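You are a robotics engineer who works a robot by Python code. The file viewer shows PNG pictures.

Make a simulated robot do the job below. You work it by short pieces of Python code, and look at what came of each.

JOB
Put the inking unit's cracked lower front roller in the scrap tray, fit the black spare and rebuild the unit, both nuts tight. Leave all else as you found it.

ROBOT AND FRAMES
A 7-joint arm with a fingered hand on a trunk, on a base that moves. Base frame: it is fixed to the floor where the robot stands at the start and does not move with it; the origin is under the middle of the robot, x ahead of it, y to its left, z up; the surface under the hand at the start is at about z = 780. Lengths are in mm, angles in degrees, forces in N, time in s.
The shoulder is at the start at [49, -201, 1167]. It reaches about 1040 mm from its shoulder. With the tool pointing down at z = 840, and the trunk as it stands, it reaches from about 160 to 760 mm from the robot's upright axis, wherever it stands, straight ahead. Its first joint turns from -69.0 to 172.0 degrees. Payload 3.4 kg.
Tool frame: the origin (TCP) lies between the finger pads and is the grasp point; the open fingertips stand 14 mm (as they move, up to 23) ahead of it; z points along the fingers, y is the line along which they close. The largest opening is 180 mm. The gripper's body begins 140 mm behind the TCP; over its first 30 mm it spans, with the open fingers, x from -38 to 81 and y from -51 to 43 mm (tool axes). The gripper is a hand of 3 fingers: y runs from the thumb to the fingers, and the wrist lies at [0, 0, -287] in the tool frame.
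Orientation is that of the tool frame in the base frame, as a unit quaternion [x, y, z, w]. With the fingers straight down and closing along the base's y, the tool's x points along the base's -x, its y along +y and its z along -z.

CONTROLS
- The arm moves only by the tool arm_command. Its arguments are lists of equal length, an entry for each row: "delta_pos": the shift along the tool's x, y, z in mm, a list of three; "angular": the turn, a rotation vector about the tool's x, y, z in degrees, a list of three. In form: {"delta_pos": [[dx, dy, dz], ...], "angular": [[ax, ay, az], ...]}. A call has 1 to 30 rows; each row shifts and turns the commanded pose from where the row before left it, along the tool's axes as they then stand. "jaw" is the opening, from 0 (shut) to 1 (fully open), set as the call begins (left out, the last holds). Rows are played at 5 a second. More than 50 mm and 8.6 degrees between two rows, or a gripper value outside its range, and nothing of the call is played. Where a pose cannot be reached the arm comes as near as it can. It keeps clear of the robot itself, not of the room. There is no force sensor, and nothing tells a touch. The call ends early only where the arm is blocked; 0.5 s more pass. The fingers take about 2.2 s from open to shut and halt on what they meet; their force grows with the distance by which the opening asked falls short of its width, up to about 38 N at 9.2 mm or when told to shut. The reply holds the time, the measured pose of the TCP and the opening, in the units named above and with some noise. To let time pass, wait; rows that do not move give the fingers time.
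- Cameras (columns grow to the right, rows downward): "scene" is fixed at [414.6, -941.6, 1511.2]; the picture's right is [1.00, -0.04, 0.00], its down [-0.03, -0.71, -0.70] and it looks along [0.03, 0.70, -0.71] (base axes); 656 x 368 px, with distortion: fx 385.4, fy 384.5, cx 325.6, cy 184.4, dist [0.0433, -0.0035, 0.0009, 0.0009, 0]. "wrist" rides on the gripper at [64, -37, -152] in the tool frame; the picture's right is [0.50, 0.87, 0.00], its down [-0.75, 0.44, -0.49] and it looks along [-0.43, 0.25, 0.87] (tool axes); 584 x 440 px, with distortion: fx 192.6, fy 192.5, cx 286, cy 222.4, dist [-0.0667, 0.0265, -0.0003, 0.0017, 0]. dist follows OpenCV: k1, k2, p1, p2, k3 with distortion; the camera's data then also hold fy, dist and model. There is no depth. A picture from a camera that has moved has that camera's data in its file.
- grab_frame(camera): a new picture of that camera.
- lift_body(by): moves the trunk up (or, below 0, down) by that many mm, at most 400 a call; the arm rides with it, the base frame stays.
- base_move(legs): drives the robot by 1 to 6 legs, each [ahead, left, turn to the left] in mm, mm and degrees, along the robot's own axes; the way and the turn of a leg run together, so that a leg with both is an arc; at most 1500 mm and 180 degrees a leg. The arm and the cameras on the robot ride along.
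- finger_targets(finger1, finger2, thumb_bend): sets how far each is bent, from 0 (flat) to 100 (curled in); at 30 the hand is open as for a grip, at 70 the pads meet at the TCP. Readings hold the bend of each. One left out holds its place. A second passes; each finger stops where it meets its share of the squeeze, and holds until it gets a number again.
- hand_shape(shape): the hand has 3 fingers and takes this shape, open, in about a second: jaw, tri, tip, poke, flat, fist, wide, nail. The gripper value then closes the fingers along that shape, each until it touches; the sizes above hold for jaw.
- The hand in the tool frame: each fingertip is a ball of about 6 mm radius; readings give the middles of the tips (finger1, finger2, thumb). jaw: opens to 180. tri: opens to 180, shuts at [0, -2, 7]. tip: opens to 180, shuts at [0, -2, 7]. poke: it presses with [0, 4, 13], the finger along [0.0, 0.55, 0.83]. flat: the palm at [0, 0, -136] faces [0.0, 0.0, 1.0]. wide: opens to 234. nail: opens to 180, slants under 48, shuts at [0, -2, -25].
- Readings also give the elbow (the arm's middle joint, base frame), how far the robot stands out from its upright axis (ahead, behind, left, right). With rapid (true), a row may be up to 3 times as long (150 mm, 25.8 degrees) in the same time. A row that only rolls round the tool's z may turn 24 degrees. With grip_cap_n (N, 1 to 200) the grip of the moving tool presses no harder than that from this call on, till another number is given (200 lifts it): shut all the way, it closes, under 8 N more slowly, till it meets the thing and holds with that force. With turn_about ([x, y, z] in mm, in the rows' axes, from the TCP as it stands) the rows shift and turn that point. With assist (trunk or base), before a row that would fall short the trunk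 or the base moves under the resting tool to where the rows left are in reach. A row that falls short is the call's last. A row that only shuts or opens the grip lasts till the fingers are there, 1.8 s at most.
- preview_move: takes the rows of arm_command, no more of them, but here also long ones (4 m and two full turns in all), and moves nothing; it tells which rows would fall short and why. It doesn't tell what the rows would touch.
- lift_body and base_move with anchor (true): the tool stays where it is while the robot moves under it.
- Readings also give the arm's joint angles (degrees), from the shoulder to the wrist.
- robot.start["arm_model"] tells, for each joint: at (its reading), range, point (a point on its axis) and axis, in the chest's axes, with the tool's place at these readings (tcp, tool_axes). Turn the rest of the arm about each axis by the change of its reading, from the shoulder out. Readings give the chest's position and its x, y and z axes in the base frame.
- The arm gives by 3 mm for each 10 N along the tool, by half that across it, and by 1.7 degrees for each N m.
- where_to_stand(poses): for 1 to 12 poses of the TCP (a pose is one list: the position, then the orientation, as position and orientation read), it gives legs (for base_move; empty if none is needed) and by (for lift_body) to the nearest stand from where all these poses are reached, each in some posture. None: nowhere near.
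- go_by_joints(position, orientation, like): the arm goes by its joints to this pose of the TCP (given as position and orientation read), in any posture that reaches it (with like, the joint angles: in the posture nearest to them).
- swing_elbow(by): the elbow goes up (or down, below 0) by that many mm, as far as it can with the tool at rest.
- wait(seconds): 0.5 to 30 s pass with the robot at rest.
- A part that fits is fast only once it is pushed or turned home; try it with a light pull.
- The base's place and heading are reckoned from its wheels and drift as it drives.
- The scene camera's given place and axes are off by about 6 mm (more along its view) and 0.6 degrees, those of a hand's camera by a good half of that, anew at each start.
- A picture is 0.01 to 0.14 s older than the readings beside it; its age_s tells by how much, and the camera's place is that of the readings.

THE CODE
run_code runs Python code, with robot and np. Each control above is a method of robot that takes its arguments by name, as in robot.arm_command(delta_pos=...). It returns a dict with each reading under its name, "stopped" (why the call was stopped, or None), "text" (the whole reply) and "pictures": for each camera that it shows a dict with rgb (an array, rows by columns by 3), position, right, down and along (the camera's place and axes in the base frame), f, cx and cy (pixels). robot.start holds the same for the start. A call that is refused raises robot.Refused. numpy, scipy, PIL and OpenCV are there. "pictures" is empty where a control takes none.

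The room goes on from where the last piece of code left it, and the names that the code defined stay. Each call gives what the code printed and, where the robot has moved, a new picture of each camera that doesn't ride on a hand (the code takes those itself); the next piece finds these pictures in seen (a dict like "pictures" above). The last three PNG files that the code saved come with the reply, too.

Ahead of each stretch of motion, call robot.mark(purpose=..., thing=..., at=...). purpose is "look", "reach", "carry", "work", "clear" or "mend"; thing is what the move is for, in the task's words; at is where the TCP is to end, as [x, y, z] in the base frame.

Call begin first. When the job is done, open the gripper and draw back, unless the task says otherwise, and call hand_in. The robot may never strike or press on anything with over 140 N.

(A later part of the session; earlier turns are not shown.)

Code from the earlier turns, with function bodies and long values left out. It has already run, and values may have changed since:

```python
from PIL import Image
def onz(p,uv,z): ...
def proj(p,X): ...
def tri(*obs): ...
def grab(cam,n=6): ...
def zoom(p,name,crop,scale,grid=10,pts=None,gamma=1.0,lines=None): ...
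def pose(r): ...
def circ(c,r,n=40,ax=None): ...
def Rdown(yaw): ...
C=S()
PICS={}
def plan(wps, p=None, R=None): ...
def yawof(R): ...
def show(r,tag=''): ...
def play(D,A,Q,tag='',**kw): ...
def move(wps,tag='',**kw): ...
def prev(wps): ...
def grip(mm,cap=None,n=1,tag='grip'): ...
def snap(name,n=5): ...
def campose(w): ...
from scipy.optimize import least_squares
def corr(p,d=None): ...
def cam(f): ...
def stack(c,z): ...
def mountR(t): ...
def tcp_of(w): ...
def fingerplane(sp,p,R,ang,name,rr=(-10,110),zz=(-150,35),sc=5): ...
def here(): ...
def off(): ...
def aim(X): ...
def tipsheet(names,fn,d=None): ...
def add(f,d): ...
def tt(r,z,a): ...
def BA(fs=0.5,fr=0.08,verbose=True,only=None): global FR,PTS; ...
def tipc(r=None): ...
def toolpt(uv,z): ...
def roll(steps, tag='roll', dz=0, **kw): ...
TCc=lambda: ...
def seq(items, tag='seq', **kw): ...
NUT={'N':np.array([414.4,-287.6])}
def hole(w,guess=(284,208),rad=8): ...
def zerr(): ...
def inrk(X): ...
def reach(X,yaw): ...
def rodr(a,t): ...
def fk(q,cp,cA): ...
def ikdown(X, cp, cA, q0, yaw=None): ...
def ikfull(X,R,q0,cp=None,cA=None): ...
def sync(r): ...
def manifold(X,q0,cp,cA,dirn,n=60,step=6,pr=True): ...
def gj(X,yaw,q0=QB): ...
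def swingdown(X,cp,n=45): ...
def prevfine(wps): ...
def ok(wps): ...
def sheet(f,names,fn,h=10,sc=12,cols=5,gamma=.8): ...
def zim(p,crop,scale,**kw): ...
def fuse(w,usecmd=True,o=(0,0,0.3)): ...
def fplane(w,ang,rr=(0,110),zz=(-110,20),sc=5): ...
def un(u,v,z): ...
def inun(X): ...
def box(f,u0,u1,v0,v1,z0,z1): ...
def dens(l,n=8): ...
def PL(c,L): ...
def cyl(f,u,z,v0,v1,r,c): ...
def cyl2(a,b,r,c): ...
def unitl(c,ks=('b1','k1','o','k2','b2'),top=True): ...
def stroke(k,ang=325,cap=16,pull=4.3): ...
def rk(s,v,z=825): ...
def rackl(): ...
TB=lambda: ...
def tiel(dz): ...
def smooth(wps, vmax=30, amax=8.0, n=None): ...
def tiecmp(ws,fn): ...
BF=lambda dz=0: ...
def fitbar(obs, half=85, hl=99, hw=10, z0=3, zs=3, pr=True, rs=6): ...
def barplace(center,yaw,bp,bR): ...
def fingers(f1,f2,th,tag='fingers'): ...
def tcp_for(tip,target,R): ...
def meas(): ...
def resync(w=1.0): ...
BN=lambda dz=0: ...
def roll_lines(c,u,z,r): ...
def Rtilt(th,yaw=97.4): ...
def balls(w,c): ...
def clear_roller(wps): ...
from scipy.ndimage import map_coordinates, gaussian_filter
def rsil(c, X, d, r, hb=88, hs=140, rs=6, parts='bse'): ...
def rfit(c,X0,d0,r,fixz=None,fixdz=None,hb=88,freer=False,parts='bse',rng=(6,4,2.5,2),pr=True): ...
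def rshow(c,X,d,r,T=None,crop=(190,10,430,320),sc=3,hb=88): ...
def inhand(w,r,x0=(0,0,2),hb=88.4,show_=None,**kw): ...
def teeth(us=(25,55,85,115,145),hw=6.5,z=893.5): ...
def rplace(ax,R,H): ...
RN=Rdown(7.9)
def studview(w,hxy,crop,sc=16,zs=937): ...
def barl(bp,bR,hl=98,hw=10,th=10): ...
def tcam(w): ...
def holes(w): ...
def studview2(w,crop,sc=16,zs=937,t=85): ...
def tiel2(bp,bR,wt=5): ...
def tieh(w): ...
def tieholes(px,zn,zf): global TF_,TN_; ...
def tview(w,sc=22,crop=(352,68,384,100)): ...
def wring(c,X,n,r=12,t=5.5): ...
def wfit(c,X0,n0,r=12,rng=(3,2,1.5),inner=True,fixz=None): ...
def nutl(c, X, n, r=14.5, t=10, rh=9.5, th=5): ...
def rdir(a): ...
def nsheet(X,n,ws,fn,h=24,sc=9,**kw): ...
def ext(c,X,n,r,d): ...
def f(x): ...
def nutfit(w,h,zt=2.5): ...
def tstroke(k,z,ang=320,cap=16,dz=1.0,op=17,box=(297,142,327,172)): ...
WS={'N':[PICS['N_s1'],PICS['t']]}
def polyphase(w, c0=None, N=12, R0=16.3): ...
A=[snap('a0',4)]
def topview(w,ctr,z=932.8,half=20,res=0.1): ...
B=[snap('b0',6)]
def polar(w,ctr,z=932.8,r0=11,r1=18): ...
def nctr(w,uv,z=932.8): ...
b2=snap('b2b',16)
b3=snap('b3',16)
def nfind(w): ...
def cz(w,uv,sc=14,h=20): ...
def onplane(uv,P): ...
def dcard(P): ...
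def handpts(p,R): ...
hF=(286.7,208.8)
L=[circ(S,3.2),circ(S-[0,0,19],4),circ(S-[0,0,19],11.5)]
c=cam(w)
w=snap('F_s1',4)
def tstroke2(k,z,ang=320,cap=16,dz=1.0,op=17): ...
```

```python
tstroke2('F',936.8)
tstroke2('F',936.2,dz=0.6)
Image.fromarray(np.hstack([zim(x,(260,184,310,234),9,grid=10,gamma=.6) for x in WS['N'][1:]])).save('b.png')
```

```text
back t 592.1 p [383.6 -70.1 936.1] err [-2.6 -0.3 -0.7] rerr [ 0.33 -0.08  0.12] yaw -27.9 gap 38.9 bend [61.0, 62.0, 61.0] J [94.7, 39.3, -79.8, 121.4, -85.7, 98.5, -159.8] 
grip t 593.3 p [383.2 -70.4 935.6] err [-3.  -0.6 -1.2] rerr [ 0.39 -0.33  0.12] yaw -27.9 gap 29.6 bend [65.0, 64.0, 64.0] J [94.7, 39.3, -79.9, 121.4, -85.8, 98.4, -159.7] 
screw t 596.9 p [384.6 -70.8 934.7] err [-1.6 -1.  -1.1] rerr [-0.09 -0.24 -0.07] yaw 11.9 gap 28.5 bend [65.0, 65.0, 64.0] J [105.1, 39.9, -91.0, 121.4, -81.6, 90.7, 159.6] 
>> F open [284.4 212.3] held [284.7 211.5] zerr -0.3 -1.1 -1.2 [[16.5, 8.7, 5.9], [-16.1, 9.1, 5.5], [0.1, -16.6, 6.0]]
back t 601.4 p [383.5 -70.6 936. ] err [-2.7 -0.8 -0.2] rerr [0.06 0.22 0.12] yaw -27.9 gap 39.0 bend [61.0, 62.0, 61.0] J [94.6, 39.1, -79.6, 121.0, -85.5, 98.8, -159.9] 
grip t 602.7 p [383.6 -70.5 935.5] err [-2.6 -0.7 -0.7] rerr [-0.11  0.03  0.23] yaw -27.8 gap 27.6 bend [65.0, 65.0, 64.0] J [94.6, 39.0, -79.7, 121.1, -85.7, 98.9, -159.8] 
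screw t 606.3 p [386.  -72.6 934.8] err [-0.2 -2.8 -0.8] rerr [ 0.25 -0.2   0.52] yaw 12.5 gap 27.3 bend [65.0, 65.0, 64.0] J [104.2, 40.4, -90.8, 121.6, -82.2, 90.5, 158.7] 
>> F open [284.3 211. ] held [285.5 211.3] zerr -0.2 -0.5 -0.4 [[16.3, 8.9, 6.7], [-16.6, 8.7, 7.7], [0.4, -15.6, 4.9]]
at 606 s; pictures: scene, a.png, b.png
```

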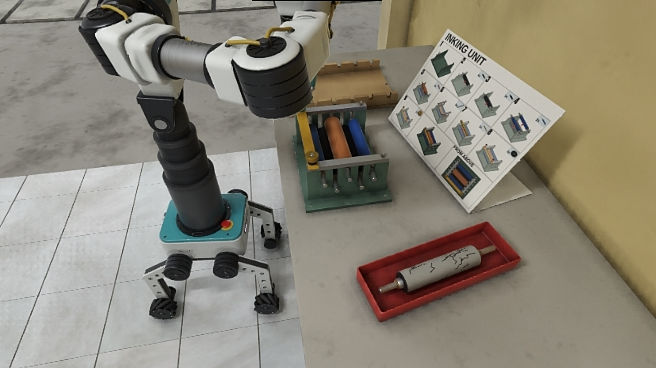

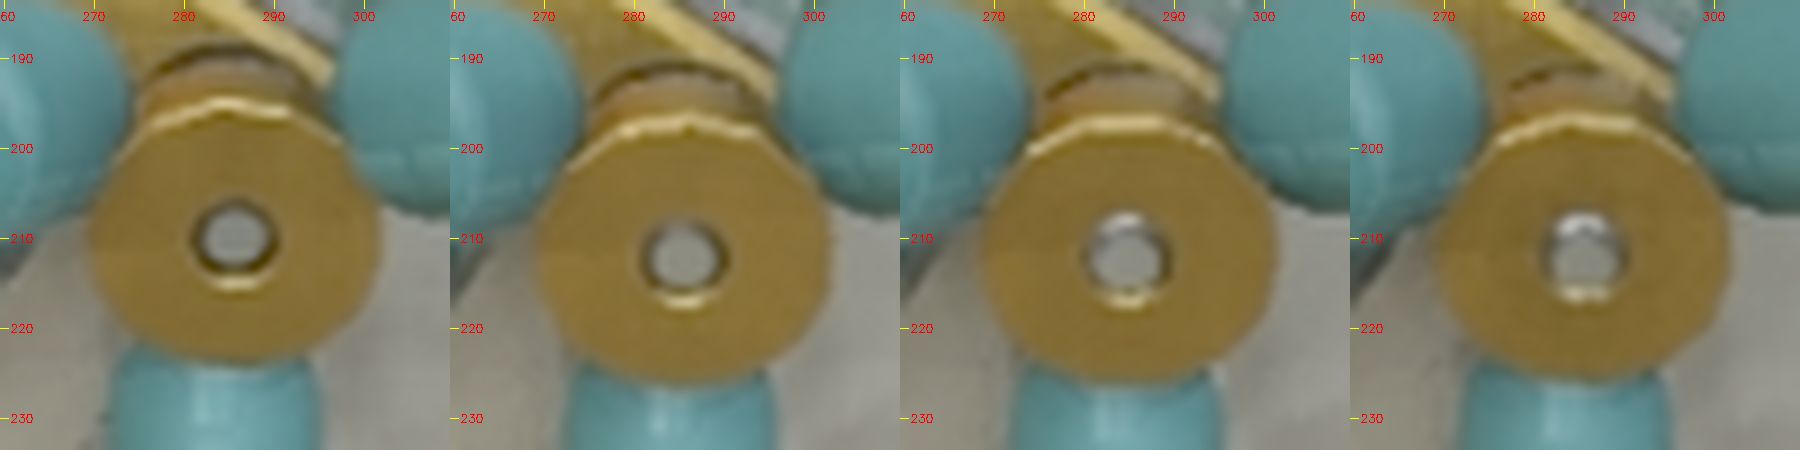

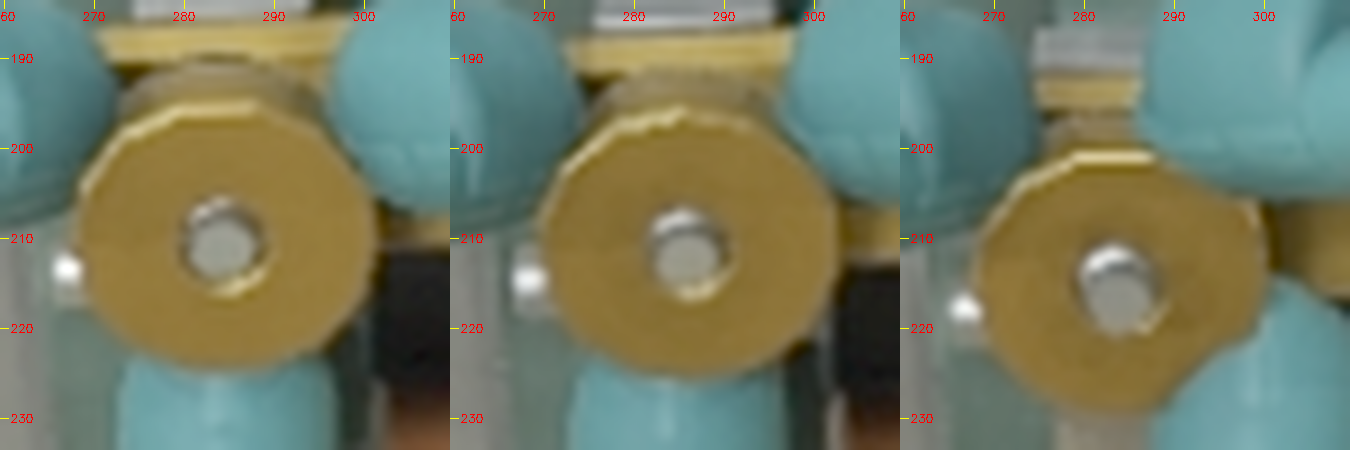

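```python
seq([('m',(*NUT['F'],935.2),None,8),('z',1),('r',320)],'back',jaw=39/180)
grip(17,cap=26);print(C.last['fingertips'],zerr())
def twist():
    T=np.array(C.last['fingertips']);a=np.degrees(np.arctan2(T[:2,1],T[:2,0]));return float(((30-a[0])+(150-a[1]))/2)
Fs=[]
seq([('r',-216)],'screw');Fs.append(snap('f0',8));tot=216;print('twist %.0f'%twist(),C.last['fingertips'],zerr())
while twist()<12 and tot<310:
    seq([('r',-26,13)],'screw');tot+=26;Fs.append(snap('f%d'%len(Fs),8));print(tot,'twist %.0f'%twist(),C.last['fingertips'],zerr())
Image.fromarray(np.hstack([zim(x,(260,186,310,236),9,grid=10,gamma=.6) for x in Fs[-4:]])).save('a.png')
```

```text
back t 611.0 p [384.9 -73.4 935.7] err [-1.3 -3.6  0.5] rerr [0.06 0.22 0.09] yaw -27.9 gap 39.2 bend [61.0, 61.0, 61.0] J [93.8, 39.3, -79.1, 121.1, -85.9, 99.2, -160.2] 
grip t 612.1 p [384.5 -71.9 933.7] err [-1.7 -2.1 -1.5] rerr [ 0.28  0.17 -0.02] yaw -28.0 gap 29.0 bend [65.0, 66.0, 64.0] J [93.8, 39.3, -79.1, 121.1, -86.0, 99.2, -160.0] 
[[16.0, 10.7, 6.3], [-16.3, 4.4, 6.0], [-0.4, -14.4, 4.0]] -1.3428287773233478
screw t 614.7 p [384.8 -69.1 933.9] err [-1.4  0.7 -1.3] rerr [0.06 0.1  0.56] yaw 116.6 gap 29.1 bend [65.0, 66.0, 64.0] J [99.8, 39.9, -85.9, 121.2, -83.7, 94.0, 55.1] 
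twist -2 [[17.1, 8.2, 5.9], [-15.1, 6.1, 5.5], [-0.5, -14.8, 5.3]] -0.836630228242484
screw t 615.7 p [386.2 -67.1 932.9] err [ 0.   2.7 -2.3] rerr [ 0.32 -0.16  0.57] yaw 90.6 gap 29.2 bend [64.0, 66.0, 64.0] J [101.9, 40.0, -87.5, 121.4, -82.9, 92.7, 81.1] 
242 twist 8 [[18.6, 6.9, 6.2], [-12.8, 9.4, 6.4], [-0.5, -14.8, 5.3]] -1.1916972554747645
screw t 616.8 p [388.7 -69.3 934.3] err [ 2.5  0.5 -0.9] rerr [ 0.22 -0.13  0.58] yaw 64.6 gap 29.2 bend [64.0, 66.0, 64.0] J [102.3, 40.0, -88.1, 121.2, -82.8, 92.5, 106.8] 
268 twist 12 [[18.7, 5.7, 6.1], [-11.8, 9.9, 5.8], [0.5, -14.9, 4.0]] -0.6522351071988624
screw t 617.8 p [382.9 -72.9 933.3] err [-3.3 -3.1 -1.9] rerr [ 0.18 -0.18  0.9 ] yaw 38.9 gap 29.0 bend [68.0, 64.0, 64.0] J [103.7, 40.3, -89.8, 121.8, -82.2, 91.3, 132.7] 
294 twist 13 [[12.6, 2.4, 4.8], [-16.3, 12.5, 6.7], [0.5, -14.9, 4.0]] -1.3108088661070951
at 618 s; pictures: scene, a.png
```

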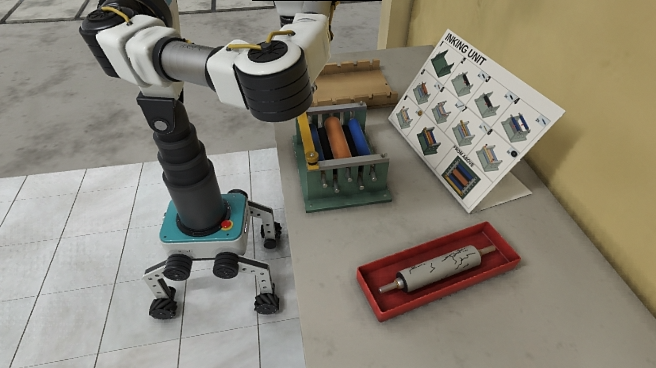

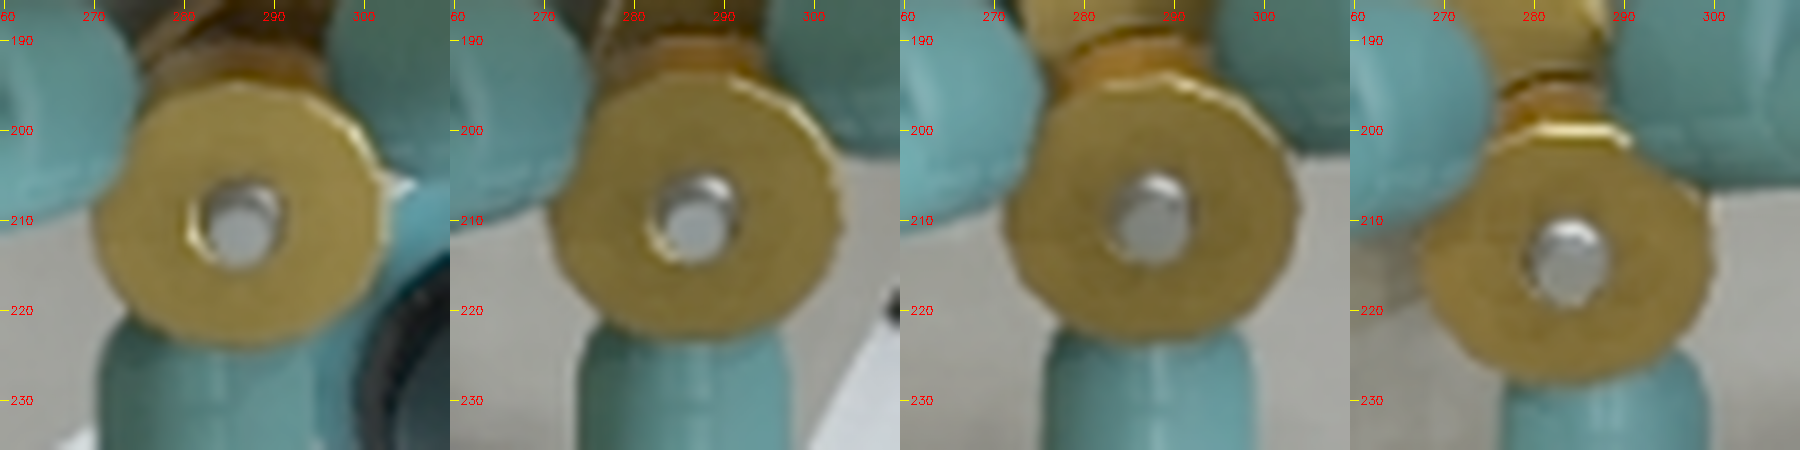

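```python
seq([('r',-22,11)],'nip');Fs.append(snap('f4',10));print('twist %.0f'%twist(),C.last['fingertips'],zerr())
Image.fromarray(np.hstack([zim(x,(260,186,310,236),9,grid=10,gamma=.6) for x in Fs[-4:]])).save('a.png')
```

```text
nip t 618.9 p [379.  -74.1 933.9] err [-7.2 -4.3 -1.3] rerr [0.08 0.24 0.91] yaw 16.9 gap 27.1 bend [70.0, 64.0, 64.0] J [104.2, 39.9, -90.5, 121.8, -81.7, 91.1, 155.0] 
twist 33 [[9.8, -3.3, 4.0], [-14.5, 16.1, 7.1], [0.0, -14.2, 4.7]] -1.3358799173358875
at 619 s; pictures: scene, a.png
```

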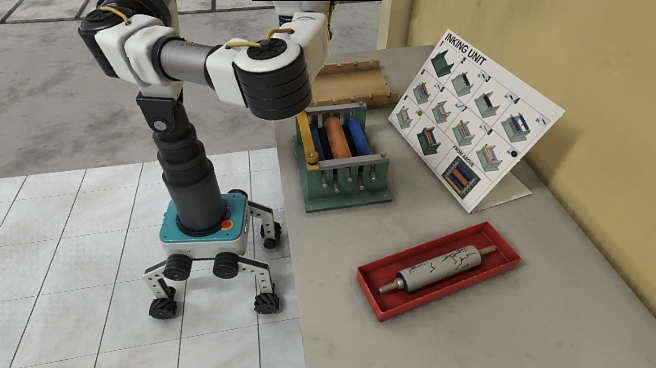

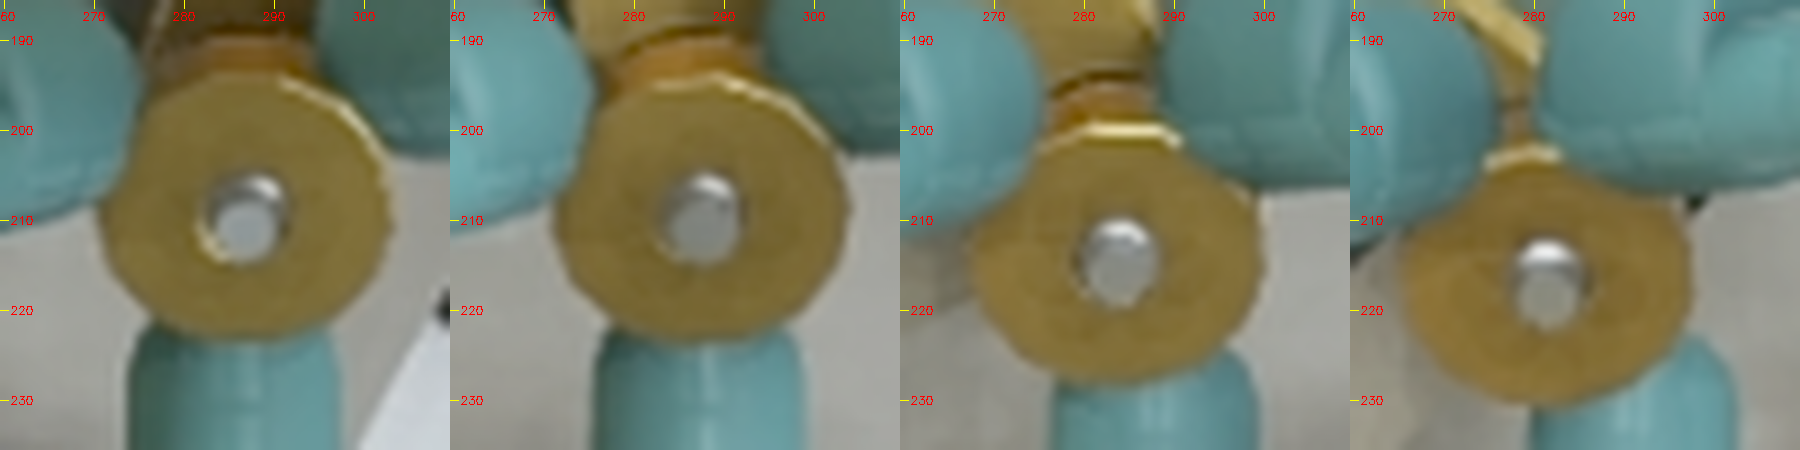

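```python
uvs=[(286.3,209.6),(286.9,208.7),(287.8,208.8),(283.7,213.9),(281.4,216.4)]
Image.fromarray(np.vstack([polar(w,nctr(w,uv),r0=12,r1=17.5) for w,uv in zip(Fs,uvs)])).save('a.png')
for k in ['w%d'%i for i in range(6,18)]:
    if k in PICS: print(k,PICS[k]['read']['t'],tcp_of(PICS[k])[0].round(1),round(yawof(tcp_of(PICS[k])[1]),1))
```

```text
w6 12.9 [ 412.1 -289.2  938.4] -70.1
w7 16.7 [ 412.8 -285.6  940.9] -35.3
w8 22.8 [ 414.3 -285.6  940.2] -70.1
w9 23.3 [ 414.5 -285.8  940.4] -70.0
w10 49.5 [ 414.2 -288.9  946.3] -70.2
w11 65.5 [350.4  84.1 891.9] 37.9
w12 67.4 [351.2  89.3 843.7] 38.0
w13 68.6 [353.2  89.  841.3] 38.0
w14 74.8 [383.6 -70.6 985.6] 8.1
w15 78.6 [383.1 -67.8 935. ] 8.3
w16 123.1 [386.2 -71.4 948.4] -26.8
w17 129.1 [681.8 131.2 882.3] -142.0
at 619 s; pictures: a.png
```

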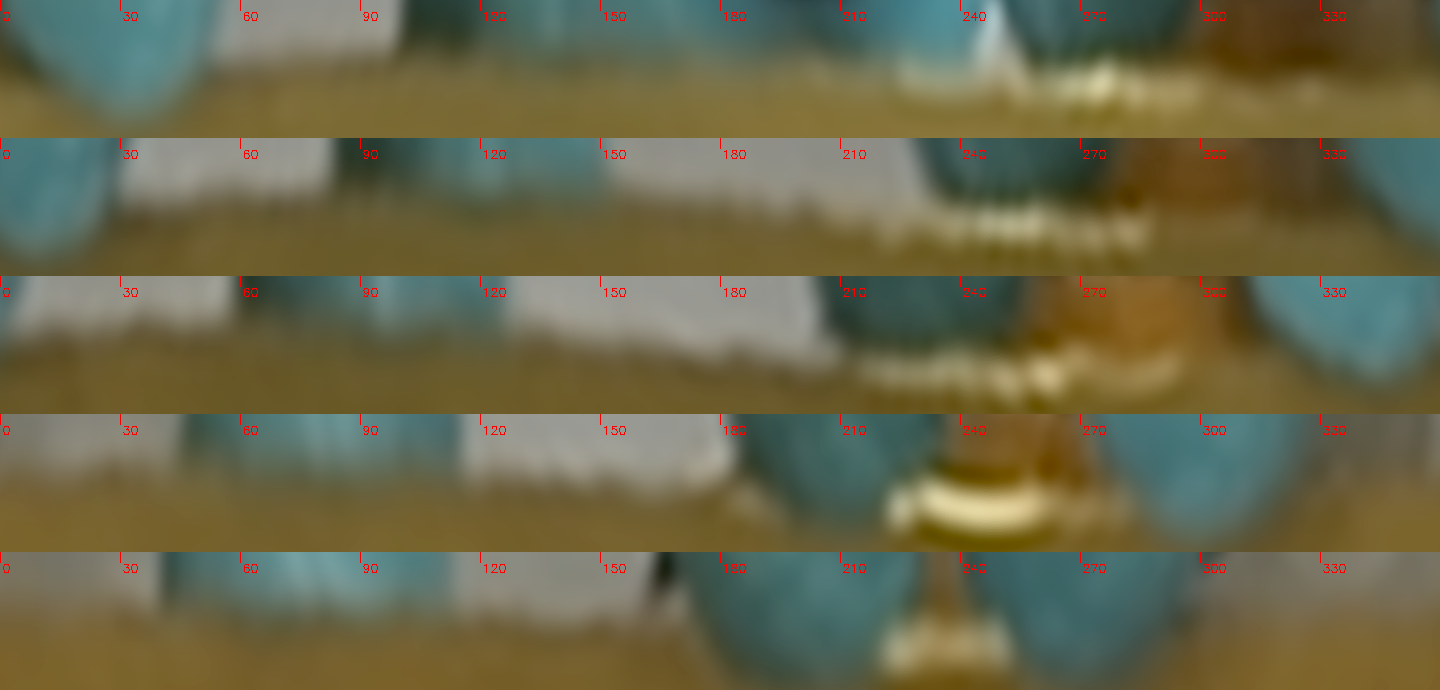

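```python
robot.mark(purpose='clear',thing='far nut',at=[386,-70,970])
seq([('z',4)],'release',jaw=58/180);print(C.last['fingertips'],off())
wf=snap('F_done',16)
Image.fromarray(np.hstack([zim(x,(262,188,308,234),18,grid=5,gamma=.6) for x in (PICS['w15'],wf)])).save('a.png')
```

```text
release t 620.8 p [383.3 -72.5 934.3] err [-2.9 -2.7 -0.9] rerr [-0.02  0.11  0.21] yaw 16.2 gap 57.4 bend [57.0, 57.0, 57.0] J [104.3, 40.0, -90.4, 121.4, -81.7, 91.1, 155.2] 
[[31.4, 17.8, 7.3], [-30.2, 17.7, 7.2], [0.3, -34.8, 7.6]] [-2.47737135 -2.0476408  -0.68368913]
at 621 s; pictures: scene, a.png
```

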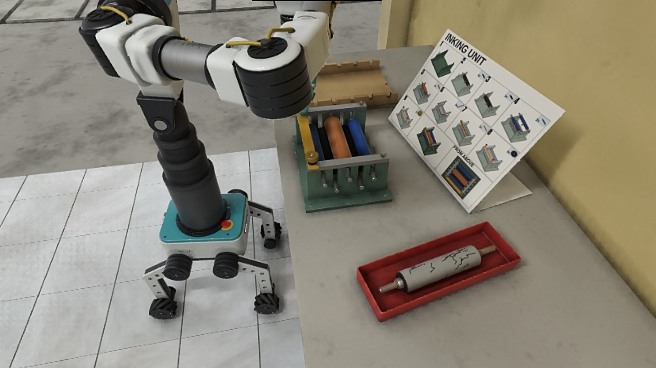

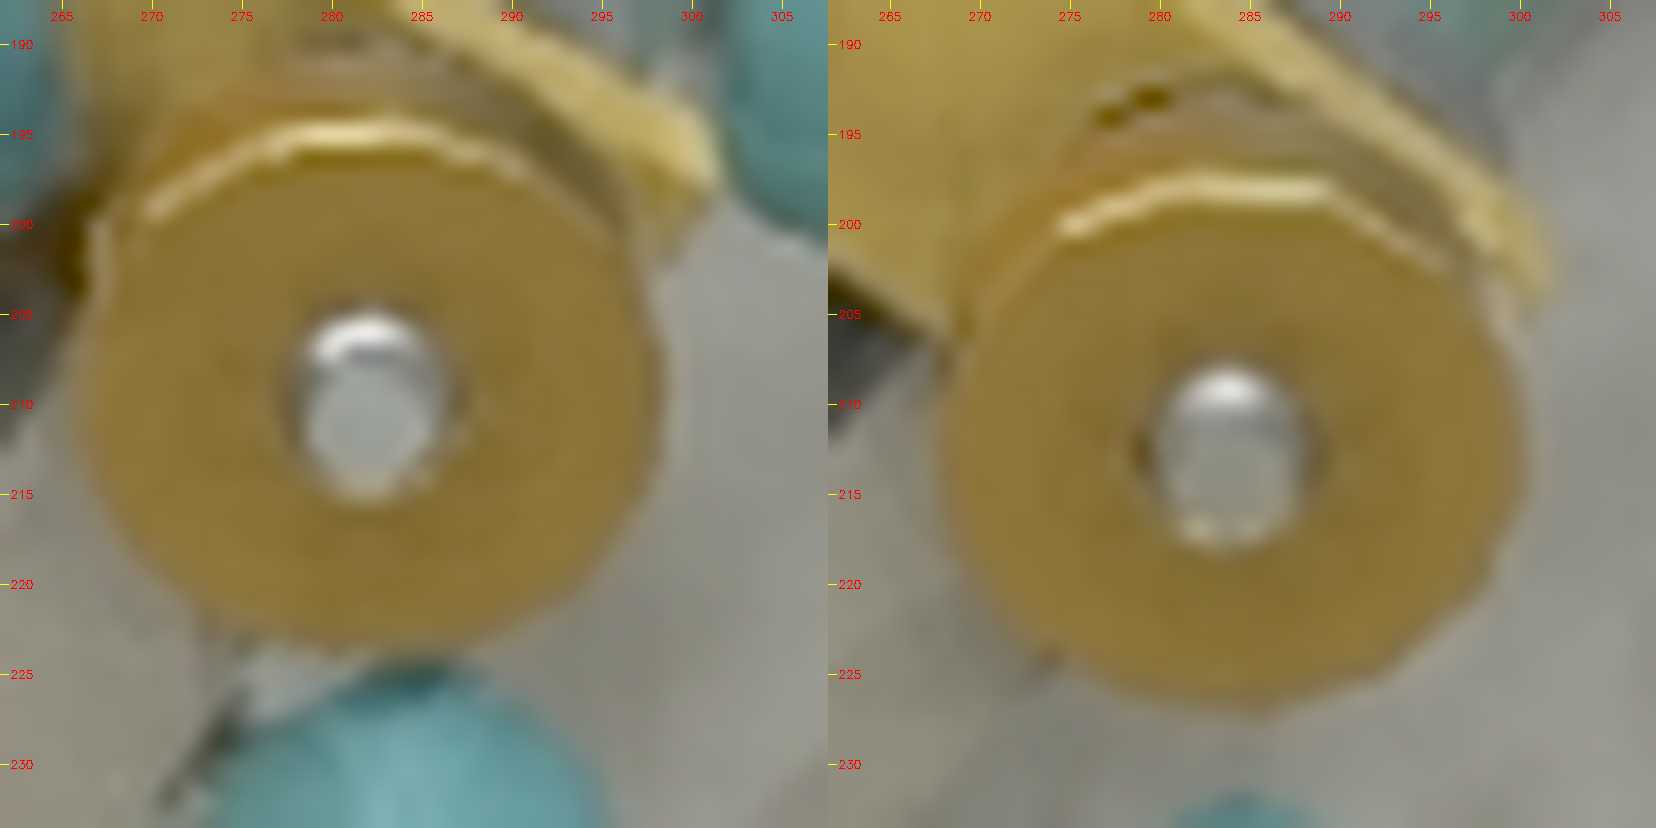

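```python
def nutmeas(w,uv,z=932.8):
    w=fuse(w,False);c=cam(w);ctr=onz(c,uv,z)[:2];im=w['rgb'].astype(np.float32)
    sat=im[...,0]-im[...,2]
    def samp(I,P):
        q=proj(c,np.c_[P.reshape(-1,2),np.full(P.size//2,z)]);return map_coordinates(I,[q[:,1],q[:,0]],order=3).reshape(P.shape[:-1])
    away=ctr-c['position'][:2];away/=np.linalg.norm(away);a0=np.arctan2(away[1],away[0])
    for it in range(3):
        th=a0+np.radians(np.arange(-95,96,2.));r=np.arange(11.5,18,.05);U=np.c_[np.cos(th),np.sin(th)]
        S=samp(sat,ctr+U[:,None]*r[None,:,None]);E=[]
        for u,s in zip(U,S):
            hi,lo=s[:15].mean(),s[-15:].mean()
            if hi-lo<45: continue
            i=np.argmax(s<(hi+lo)/2);E.append(ctr+u*r[i])
        E=np.array(E);f=least_squares(lambda x:np.linalg.norm(E-x,axis=1)-RN,ctr,loss='soft_l1',f_scale=.2);ctr=f.x
    side=np.array([-away[1],away[0]]);t=np.arange(-18,18,.05);P=ctr+t[:,None,None]*away+np.linspace(-1.2,1.2,7)[None,:,None]*side
    B=samp(im[...,2],P).mean(1);Lm=samp(im.mean(2),P).mean(1)
    m=(t>1.5)&(t<4);top=np.median(B[m]);base=np.median(B[(t>8)&(t<11)]);i=np.argmax((t>3)&(B<(top+base)/2))
    g=np.arange(-8,8.01,.2);X,Y=np.meshgrid(g,g);BB=samp(im[...,2],ctr+X[...,None]*away+Y[...,None]*side);Wt=np.clip((BB-base)/(top-base),0,1)*(np.hypot(X,Y)<8)
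    hl=t[np.argmax(Lm*(t<-12))]
    return dict(far=t[i],cen=(Wt*X).sum()/Wt.sum(),area=Wt.sum()*.04,hl=hl,n=len(E),t=t,B=B,L=Lm)
RN=14.6
items=[('F found',PICS['w15'],(282,209.6)),('F s1',WS['F'][0],(285.5,209.8)),('F s2',WS['F'][1],(285.4,211.8)),('F s3',WS['F'][2],(284.7,211.3)),('F s4',WS['F'][3],(285.5,211))]+[('f%d'%i,w,uv) for i,(w,uv) in enumerate(zip(Fs,uvs))]+[('F now',wf,(284,212.5)),('N found',PICS['w3'],(286.2,208.6)),('N s1',WS['N'][0],(282.3,208.8)),('N s3',WS['N'][1],(284,210.2)),('N s4',WS['N'][2],(285.6,210.7)),('N b0',B[0],(283.7,211.6)),('N b2',b2,(286.9,211.6)),('N b3',b3,(285.3,215.4))]
for n,w,uv in items:
    m=nutmeas(w,uv);print('%-8s far %.2f cen %.2f area %.1f hl %.2f n %d'%(n,m['far'],m['cen'],m['area'],m['hl'],m['n']))
```

```text
F found  far 4.70 cen -0.48 area 60.0 hl -14.85 n 96
F s1     far 3.00 cen -0.51 area 77.3 hl -15.75 n 96
F s2     far 3.00 cen -0.46 area 62.6 hl -15.65 n 96
F s3     far 5.05 cen -0.59 area 64.3 hl -15.35 n 96
F s4     far 4.65 cen -0.46 area 60.8 hl -15.20 n 96
f0       far 4.60 cen 0.65 area 47.8 hl -14.40 n 96
f1       far 4.80 cen 0.60 area 48.9 hl -14.65 n 96
f2       far 4.70 cen -0.08 area 58.8 hl -14.70 n 96
f3       far 4.80 cen -0.23 area 61.5 hl -14.60 n 96
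f4       far 4.75 cen -0.27 area 60.0 hl -14.50 n 96
F now    far 4.75 cen -0.25 area 62.7 hl -14.75 n 96
N found  far 4.90 cen 0.42 area 51.5 hl -18.00 n 88
N s1     far 3.00 cen -1.14 area 107.9 hl -15.95 n 96
N s3     far 5.35 cen -0.33 area 66.6 hl -14.90 n 96
N s4     far 4.95 cen -0.29 area 60.8 hl -15.35 n 93
N b0     far 4.25 cen -0.83 area 72.7 hl -15.55 n 80
N b2     far 4.75 cen -0.28 area 64.2 hl -14.80 n 76
N b3     far 4.75 cen -0.15 area 59.2 hl -14.80 n 86
at 621 s; pictures: none, as the robot has not moved
```

```python
robot.mark(purpose='work',thing='far nut',at=[386.2,-69.8,935])
seq([('r',46)],'back',jaw=39/180)
g0=snap('g0',8)
grip(17,cap=33);print(C.last['fingertips'],zerr())
seq([('r',-22,11)],'nip');g1=snap('g1',8);print('twist %.0f'%twist(),C.last['fingertips'],zerr())
G=[g0,g1]
if twist()<28:
    seq([('r',-20,10)],'nip');G.append(snap('g2',8));print('twist %.0f'%twist(),C.last['fingertips'],zerr())
Image.fromarray(np.hstack([zim(x,(260,186,310,236),11,grid=10,gamma=.6) for x in G])).save('a.png')
```

```text
back t 621.8 p [384.1 -70.5 934.8] err [-2.1 -0.7 -0.4] rerr [-0.02  0.26  0.26] yaw 62.3 gap 37.6 bend [63.0, 62.0, 62.0] J [102.0, 39.9, -88.7, 121.1, -82.7, 92.3, 109.2] 
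grip t 622.9 p [383.8 -72.5 932.6] err [-2.4 -2.7 -2.6] rerr [0.08 0.31 0.01] yaw 62.0 gap 28.4 bend [67.0, 65.0, 63.0] J [101.9, 40.1, -88.7, 121.2, -82.8, 92.2, 109.4] 
[[13.2, 6.3, 5.4], [-17.2, 8.6, 7.3], [-0.5, -16.7, 6.0]] -2.2957148298153243
nip t 623.9 p [384.1 -72.  932.5] err [-2.1 -2.2 -2.7] rerr [-0.11 -0.04  0.24] yaw 40.2 gap 28.4 bend [67.0, 65.0, 64.0] J [102.5, 39.8, -89.2, 121.3, -82.9, 92.0, 131.4] 
twist 22 [[15.2, 1.2, 5.2], [-11.9, 13.8, 5.7], [0.2, -15.5, 4.7]] -2.2007247659669247
nip t 625.0 p [383.6 -73.2 933.1] err [-2.6 -3.4 -2.1] rerr [-0.04  0.23  0.73] yaw 20.7 gap 27.4 bend [68.0, 66.0, 64.0] J [104.0, 40.1, -90.7, 121.3, -82.0, 90.9, 150.6] 
twist 33 [[13.8, -0.3, 5.2], [-8.4, 18.3, 4.6], [0.7, -15.2, 4.3]] -1.6624118981267202
at 625 s; pictures: scene, a.png
```

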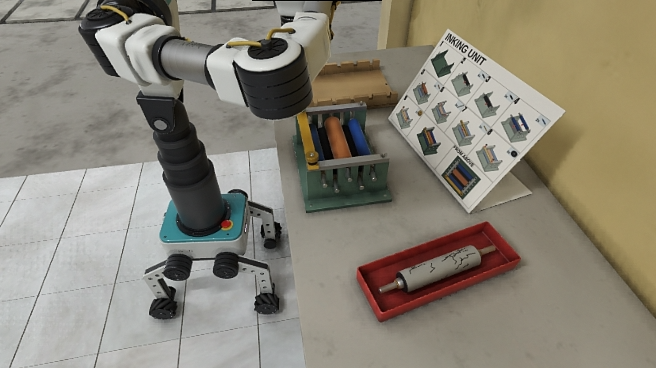

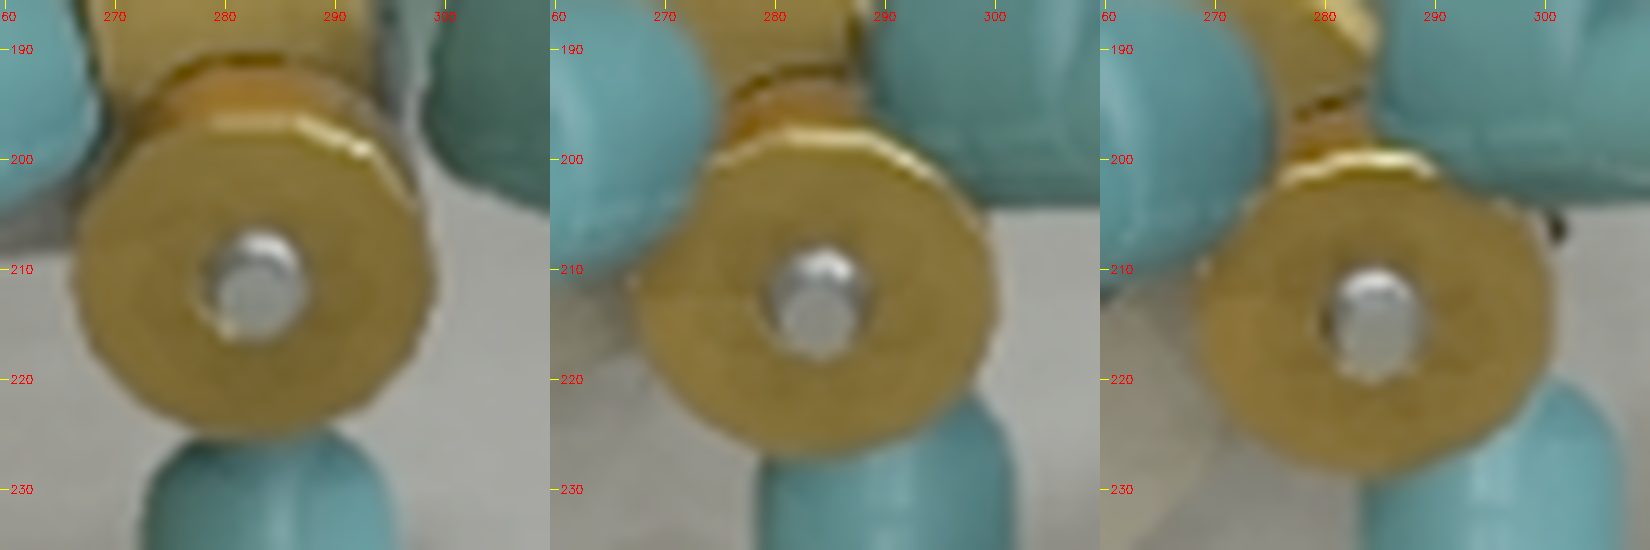

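```python
Image.fromarray(np.vstack([polar(w,nctr(w,uv),r0=12,r1=17.5) for w,uv in zip([Fs[3],wf]+G,[(283.7,213.9),(284,212.3),(282.6,210.8),(284,212.4),(284.7,214.4)])])).save('a.png')
```

```text
at 625 s; pictures: a.png
```

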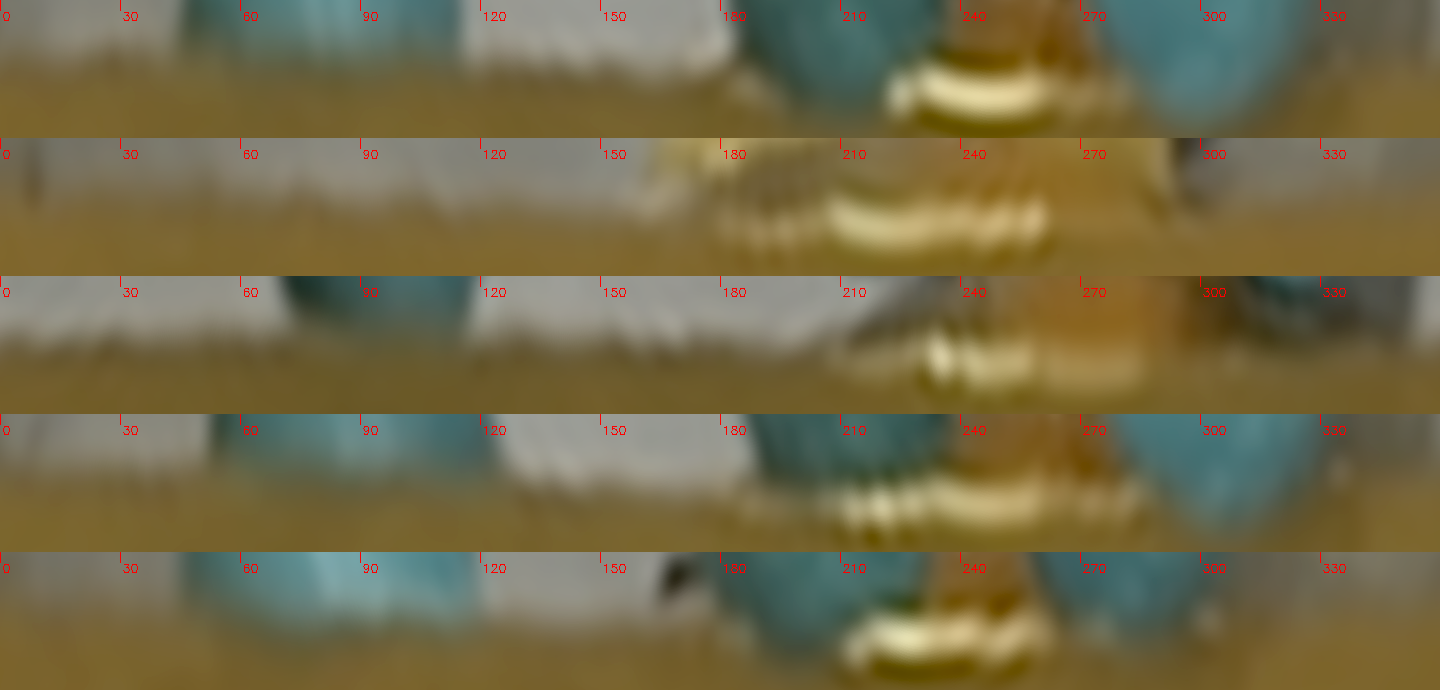

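```python
seq([('r',-16,8)],'nip');G.append(snap('g3',10));print('twist %.0f'%twist(),C.last['fingertips'],zerr())
Image.fromarray(np.hstack([zim(x,(260,186,310,236),11,grid=10,gamma=.6) for x in G[-3:]])).save('a.png')
```

```text
nip t 626.0 p [379.5 -73.8 933.6] err [-6.7 -4.  -1.6] rerr [-0.11 -0.    0.01] yaw 4.0 gap 24.4 bend [71.0, 66.0, 65.0] J [104.4, 40.1, -91.3, 121.8, -81.9, 90.6, 167.6] 
twist 52 [[8.5, -5.1, 4.0], [-6.3, 21.2, 4.7], [0.6, -12.1, 3.3]] -1.7966631130750557
at 626 s; pictures: scene, a.png
```

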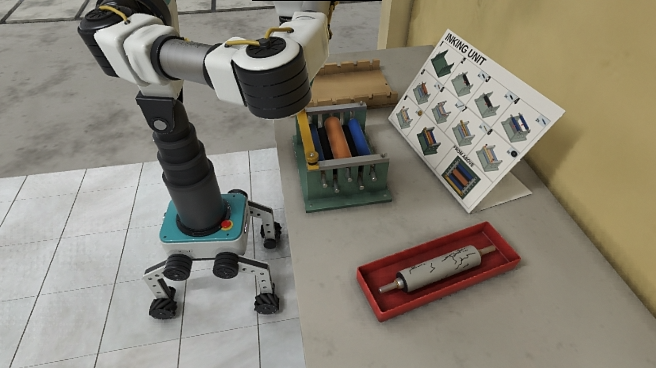

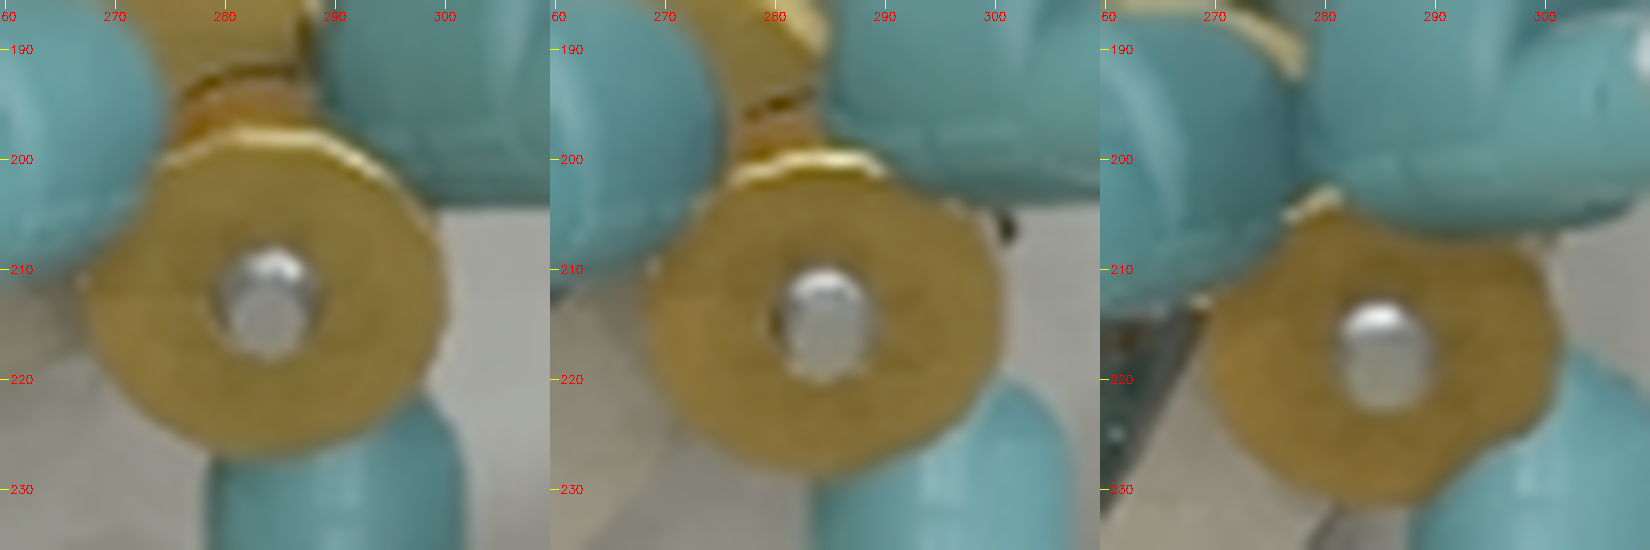

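```python
robot.mark(purpose='clear',thing='far nut',at=[386,-70,970])
seq([('z',4)],'release',jaw=58/180);print(C.last['fingertips'],off())
wg=snap('F_done2',16)
Image.fromarray(np.hstack([zim(x,(262,188,308,234),13,grid=5,gamma=.6) for x in (PICS['w15'],wf,wg)])).save('a.png')
h=hole(wg,(284,212),9)[0];print(h)
Image.fromarray(np.vstack([polar(w,nctr(w,uv),r0=12,r1=17.5) for w,uv in ((PICS['w15'],(282,209.4)),(wf,(284,212.3)),(wg,h+[0,-.3]))])).save('b.png')
m=nutmeas(wg,h);print({k:round(float(m[k]),2) for k in('far','cen','area','hl')})
```

```text
release t 628.0 p [384.2 -72.  935.5] err [-2.  -2.2  0.3] rerr [ 0.   -0.11  0.24] yaw 4.2 gap 57.4 bend [57.0, 57.0, 57.0] J [104.6, 40.2, -91.0, 121.5, -81.9, 90.7, 167.1] 
[[31.6, 17.6, 7.3], [-30.2, 19.1, 7.2], [0.6, -34.3, 8.0]] [-3.15901892 -2.54277096  1.67547098]
[285.834      211.68564103]
{'far': 4.7, 'cen': -0.45, 'area': 66.79, 'hl': -15.0}
at 628 s; pictures: scene, a.png, b.png
```

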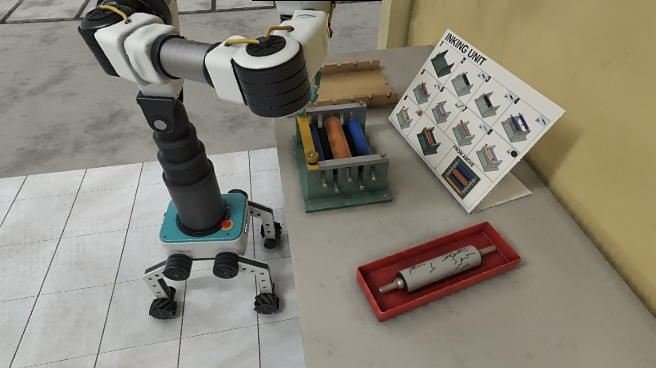

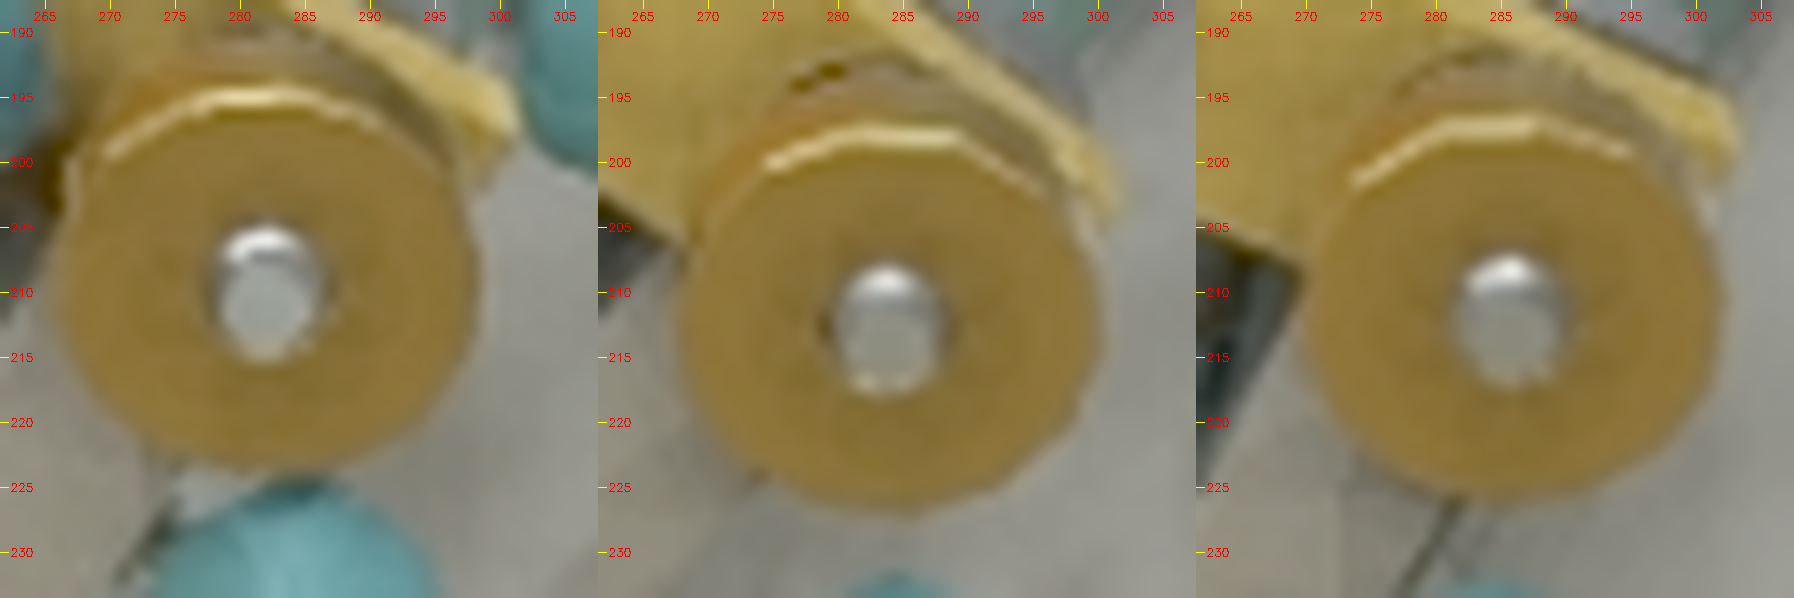

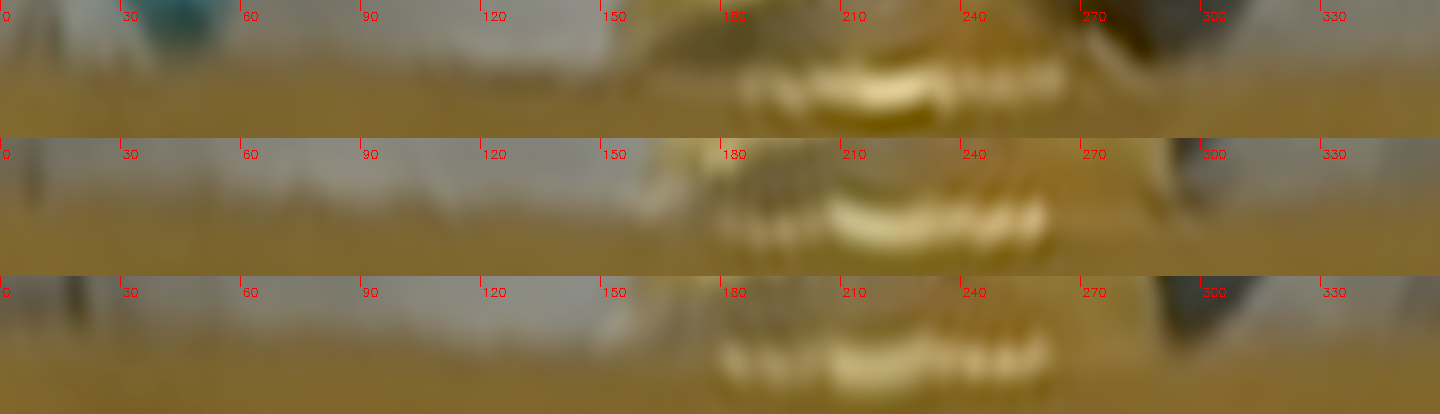

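```python
wn=PICS['N_done'];hn=hole(wn,(286,196.5),7)[0];w2=PICS['w2'];c2=cam(fuse(w2,False));u2=proj(c2,np.array([[413.2,-288.2,932.8]]))[0];h2=hole(w2,tuple(u2),8)[0];print(hn,u2,h2)
Image.fromarray(np.vstack([polar(w,nctr(w,uv),r0=12,r1=17.5) for w,uv in ((w2,h2+[0,-.3]),(PICS['w3'],(286.2,208.6)),(A[3],(284,215)),(B[0],(283.7,211.6)),(B[1],(286.2,211.4)),(b2,(286.9,211.6)),(wn,hn+[0,-.3]))])).save('b.png')
Image.fromarray(np.hstack([cz(w2,h2),cz(PICS['w3'],(286.2,208.6)),cz(wn,hn)])).save('a.png')
```

```text
[285.8489592  196.17618651] [288.99455406 201.57084955] [289.05633803 202.65085248]
at 628 s; pictures: b.png, a.png
```

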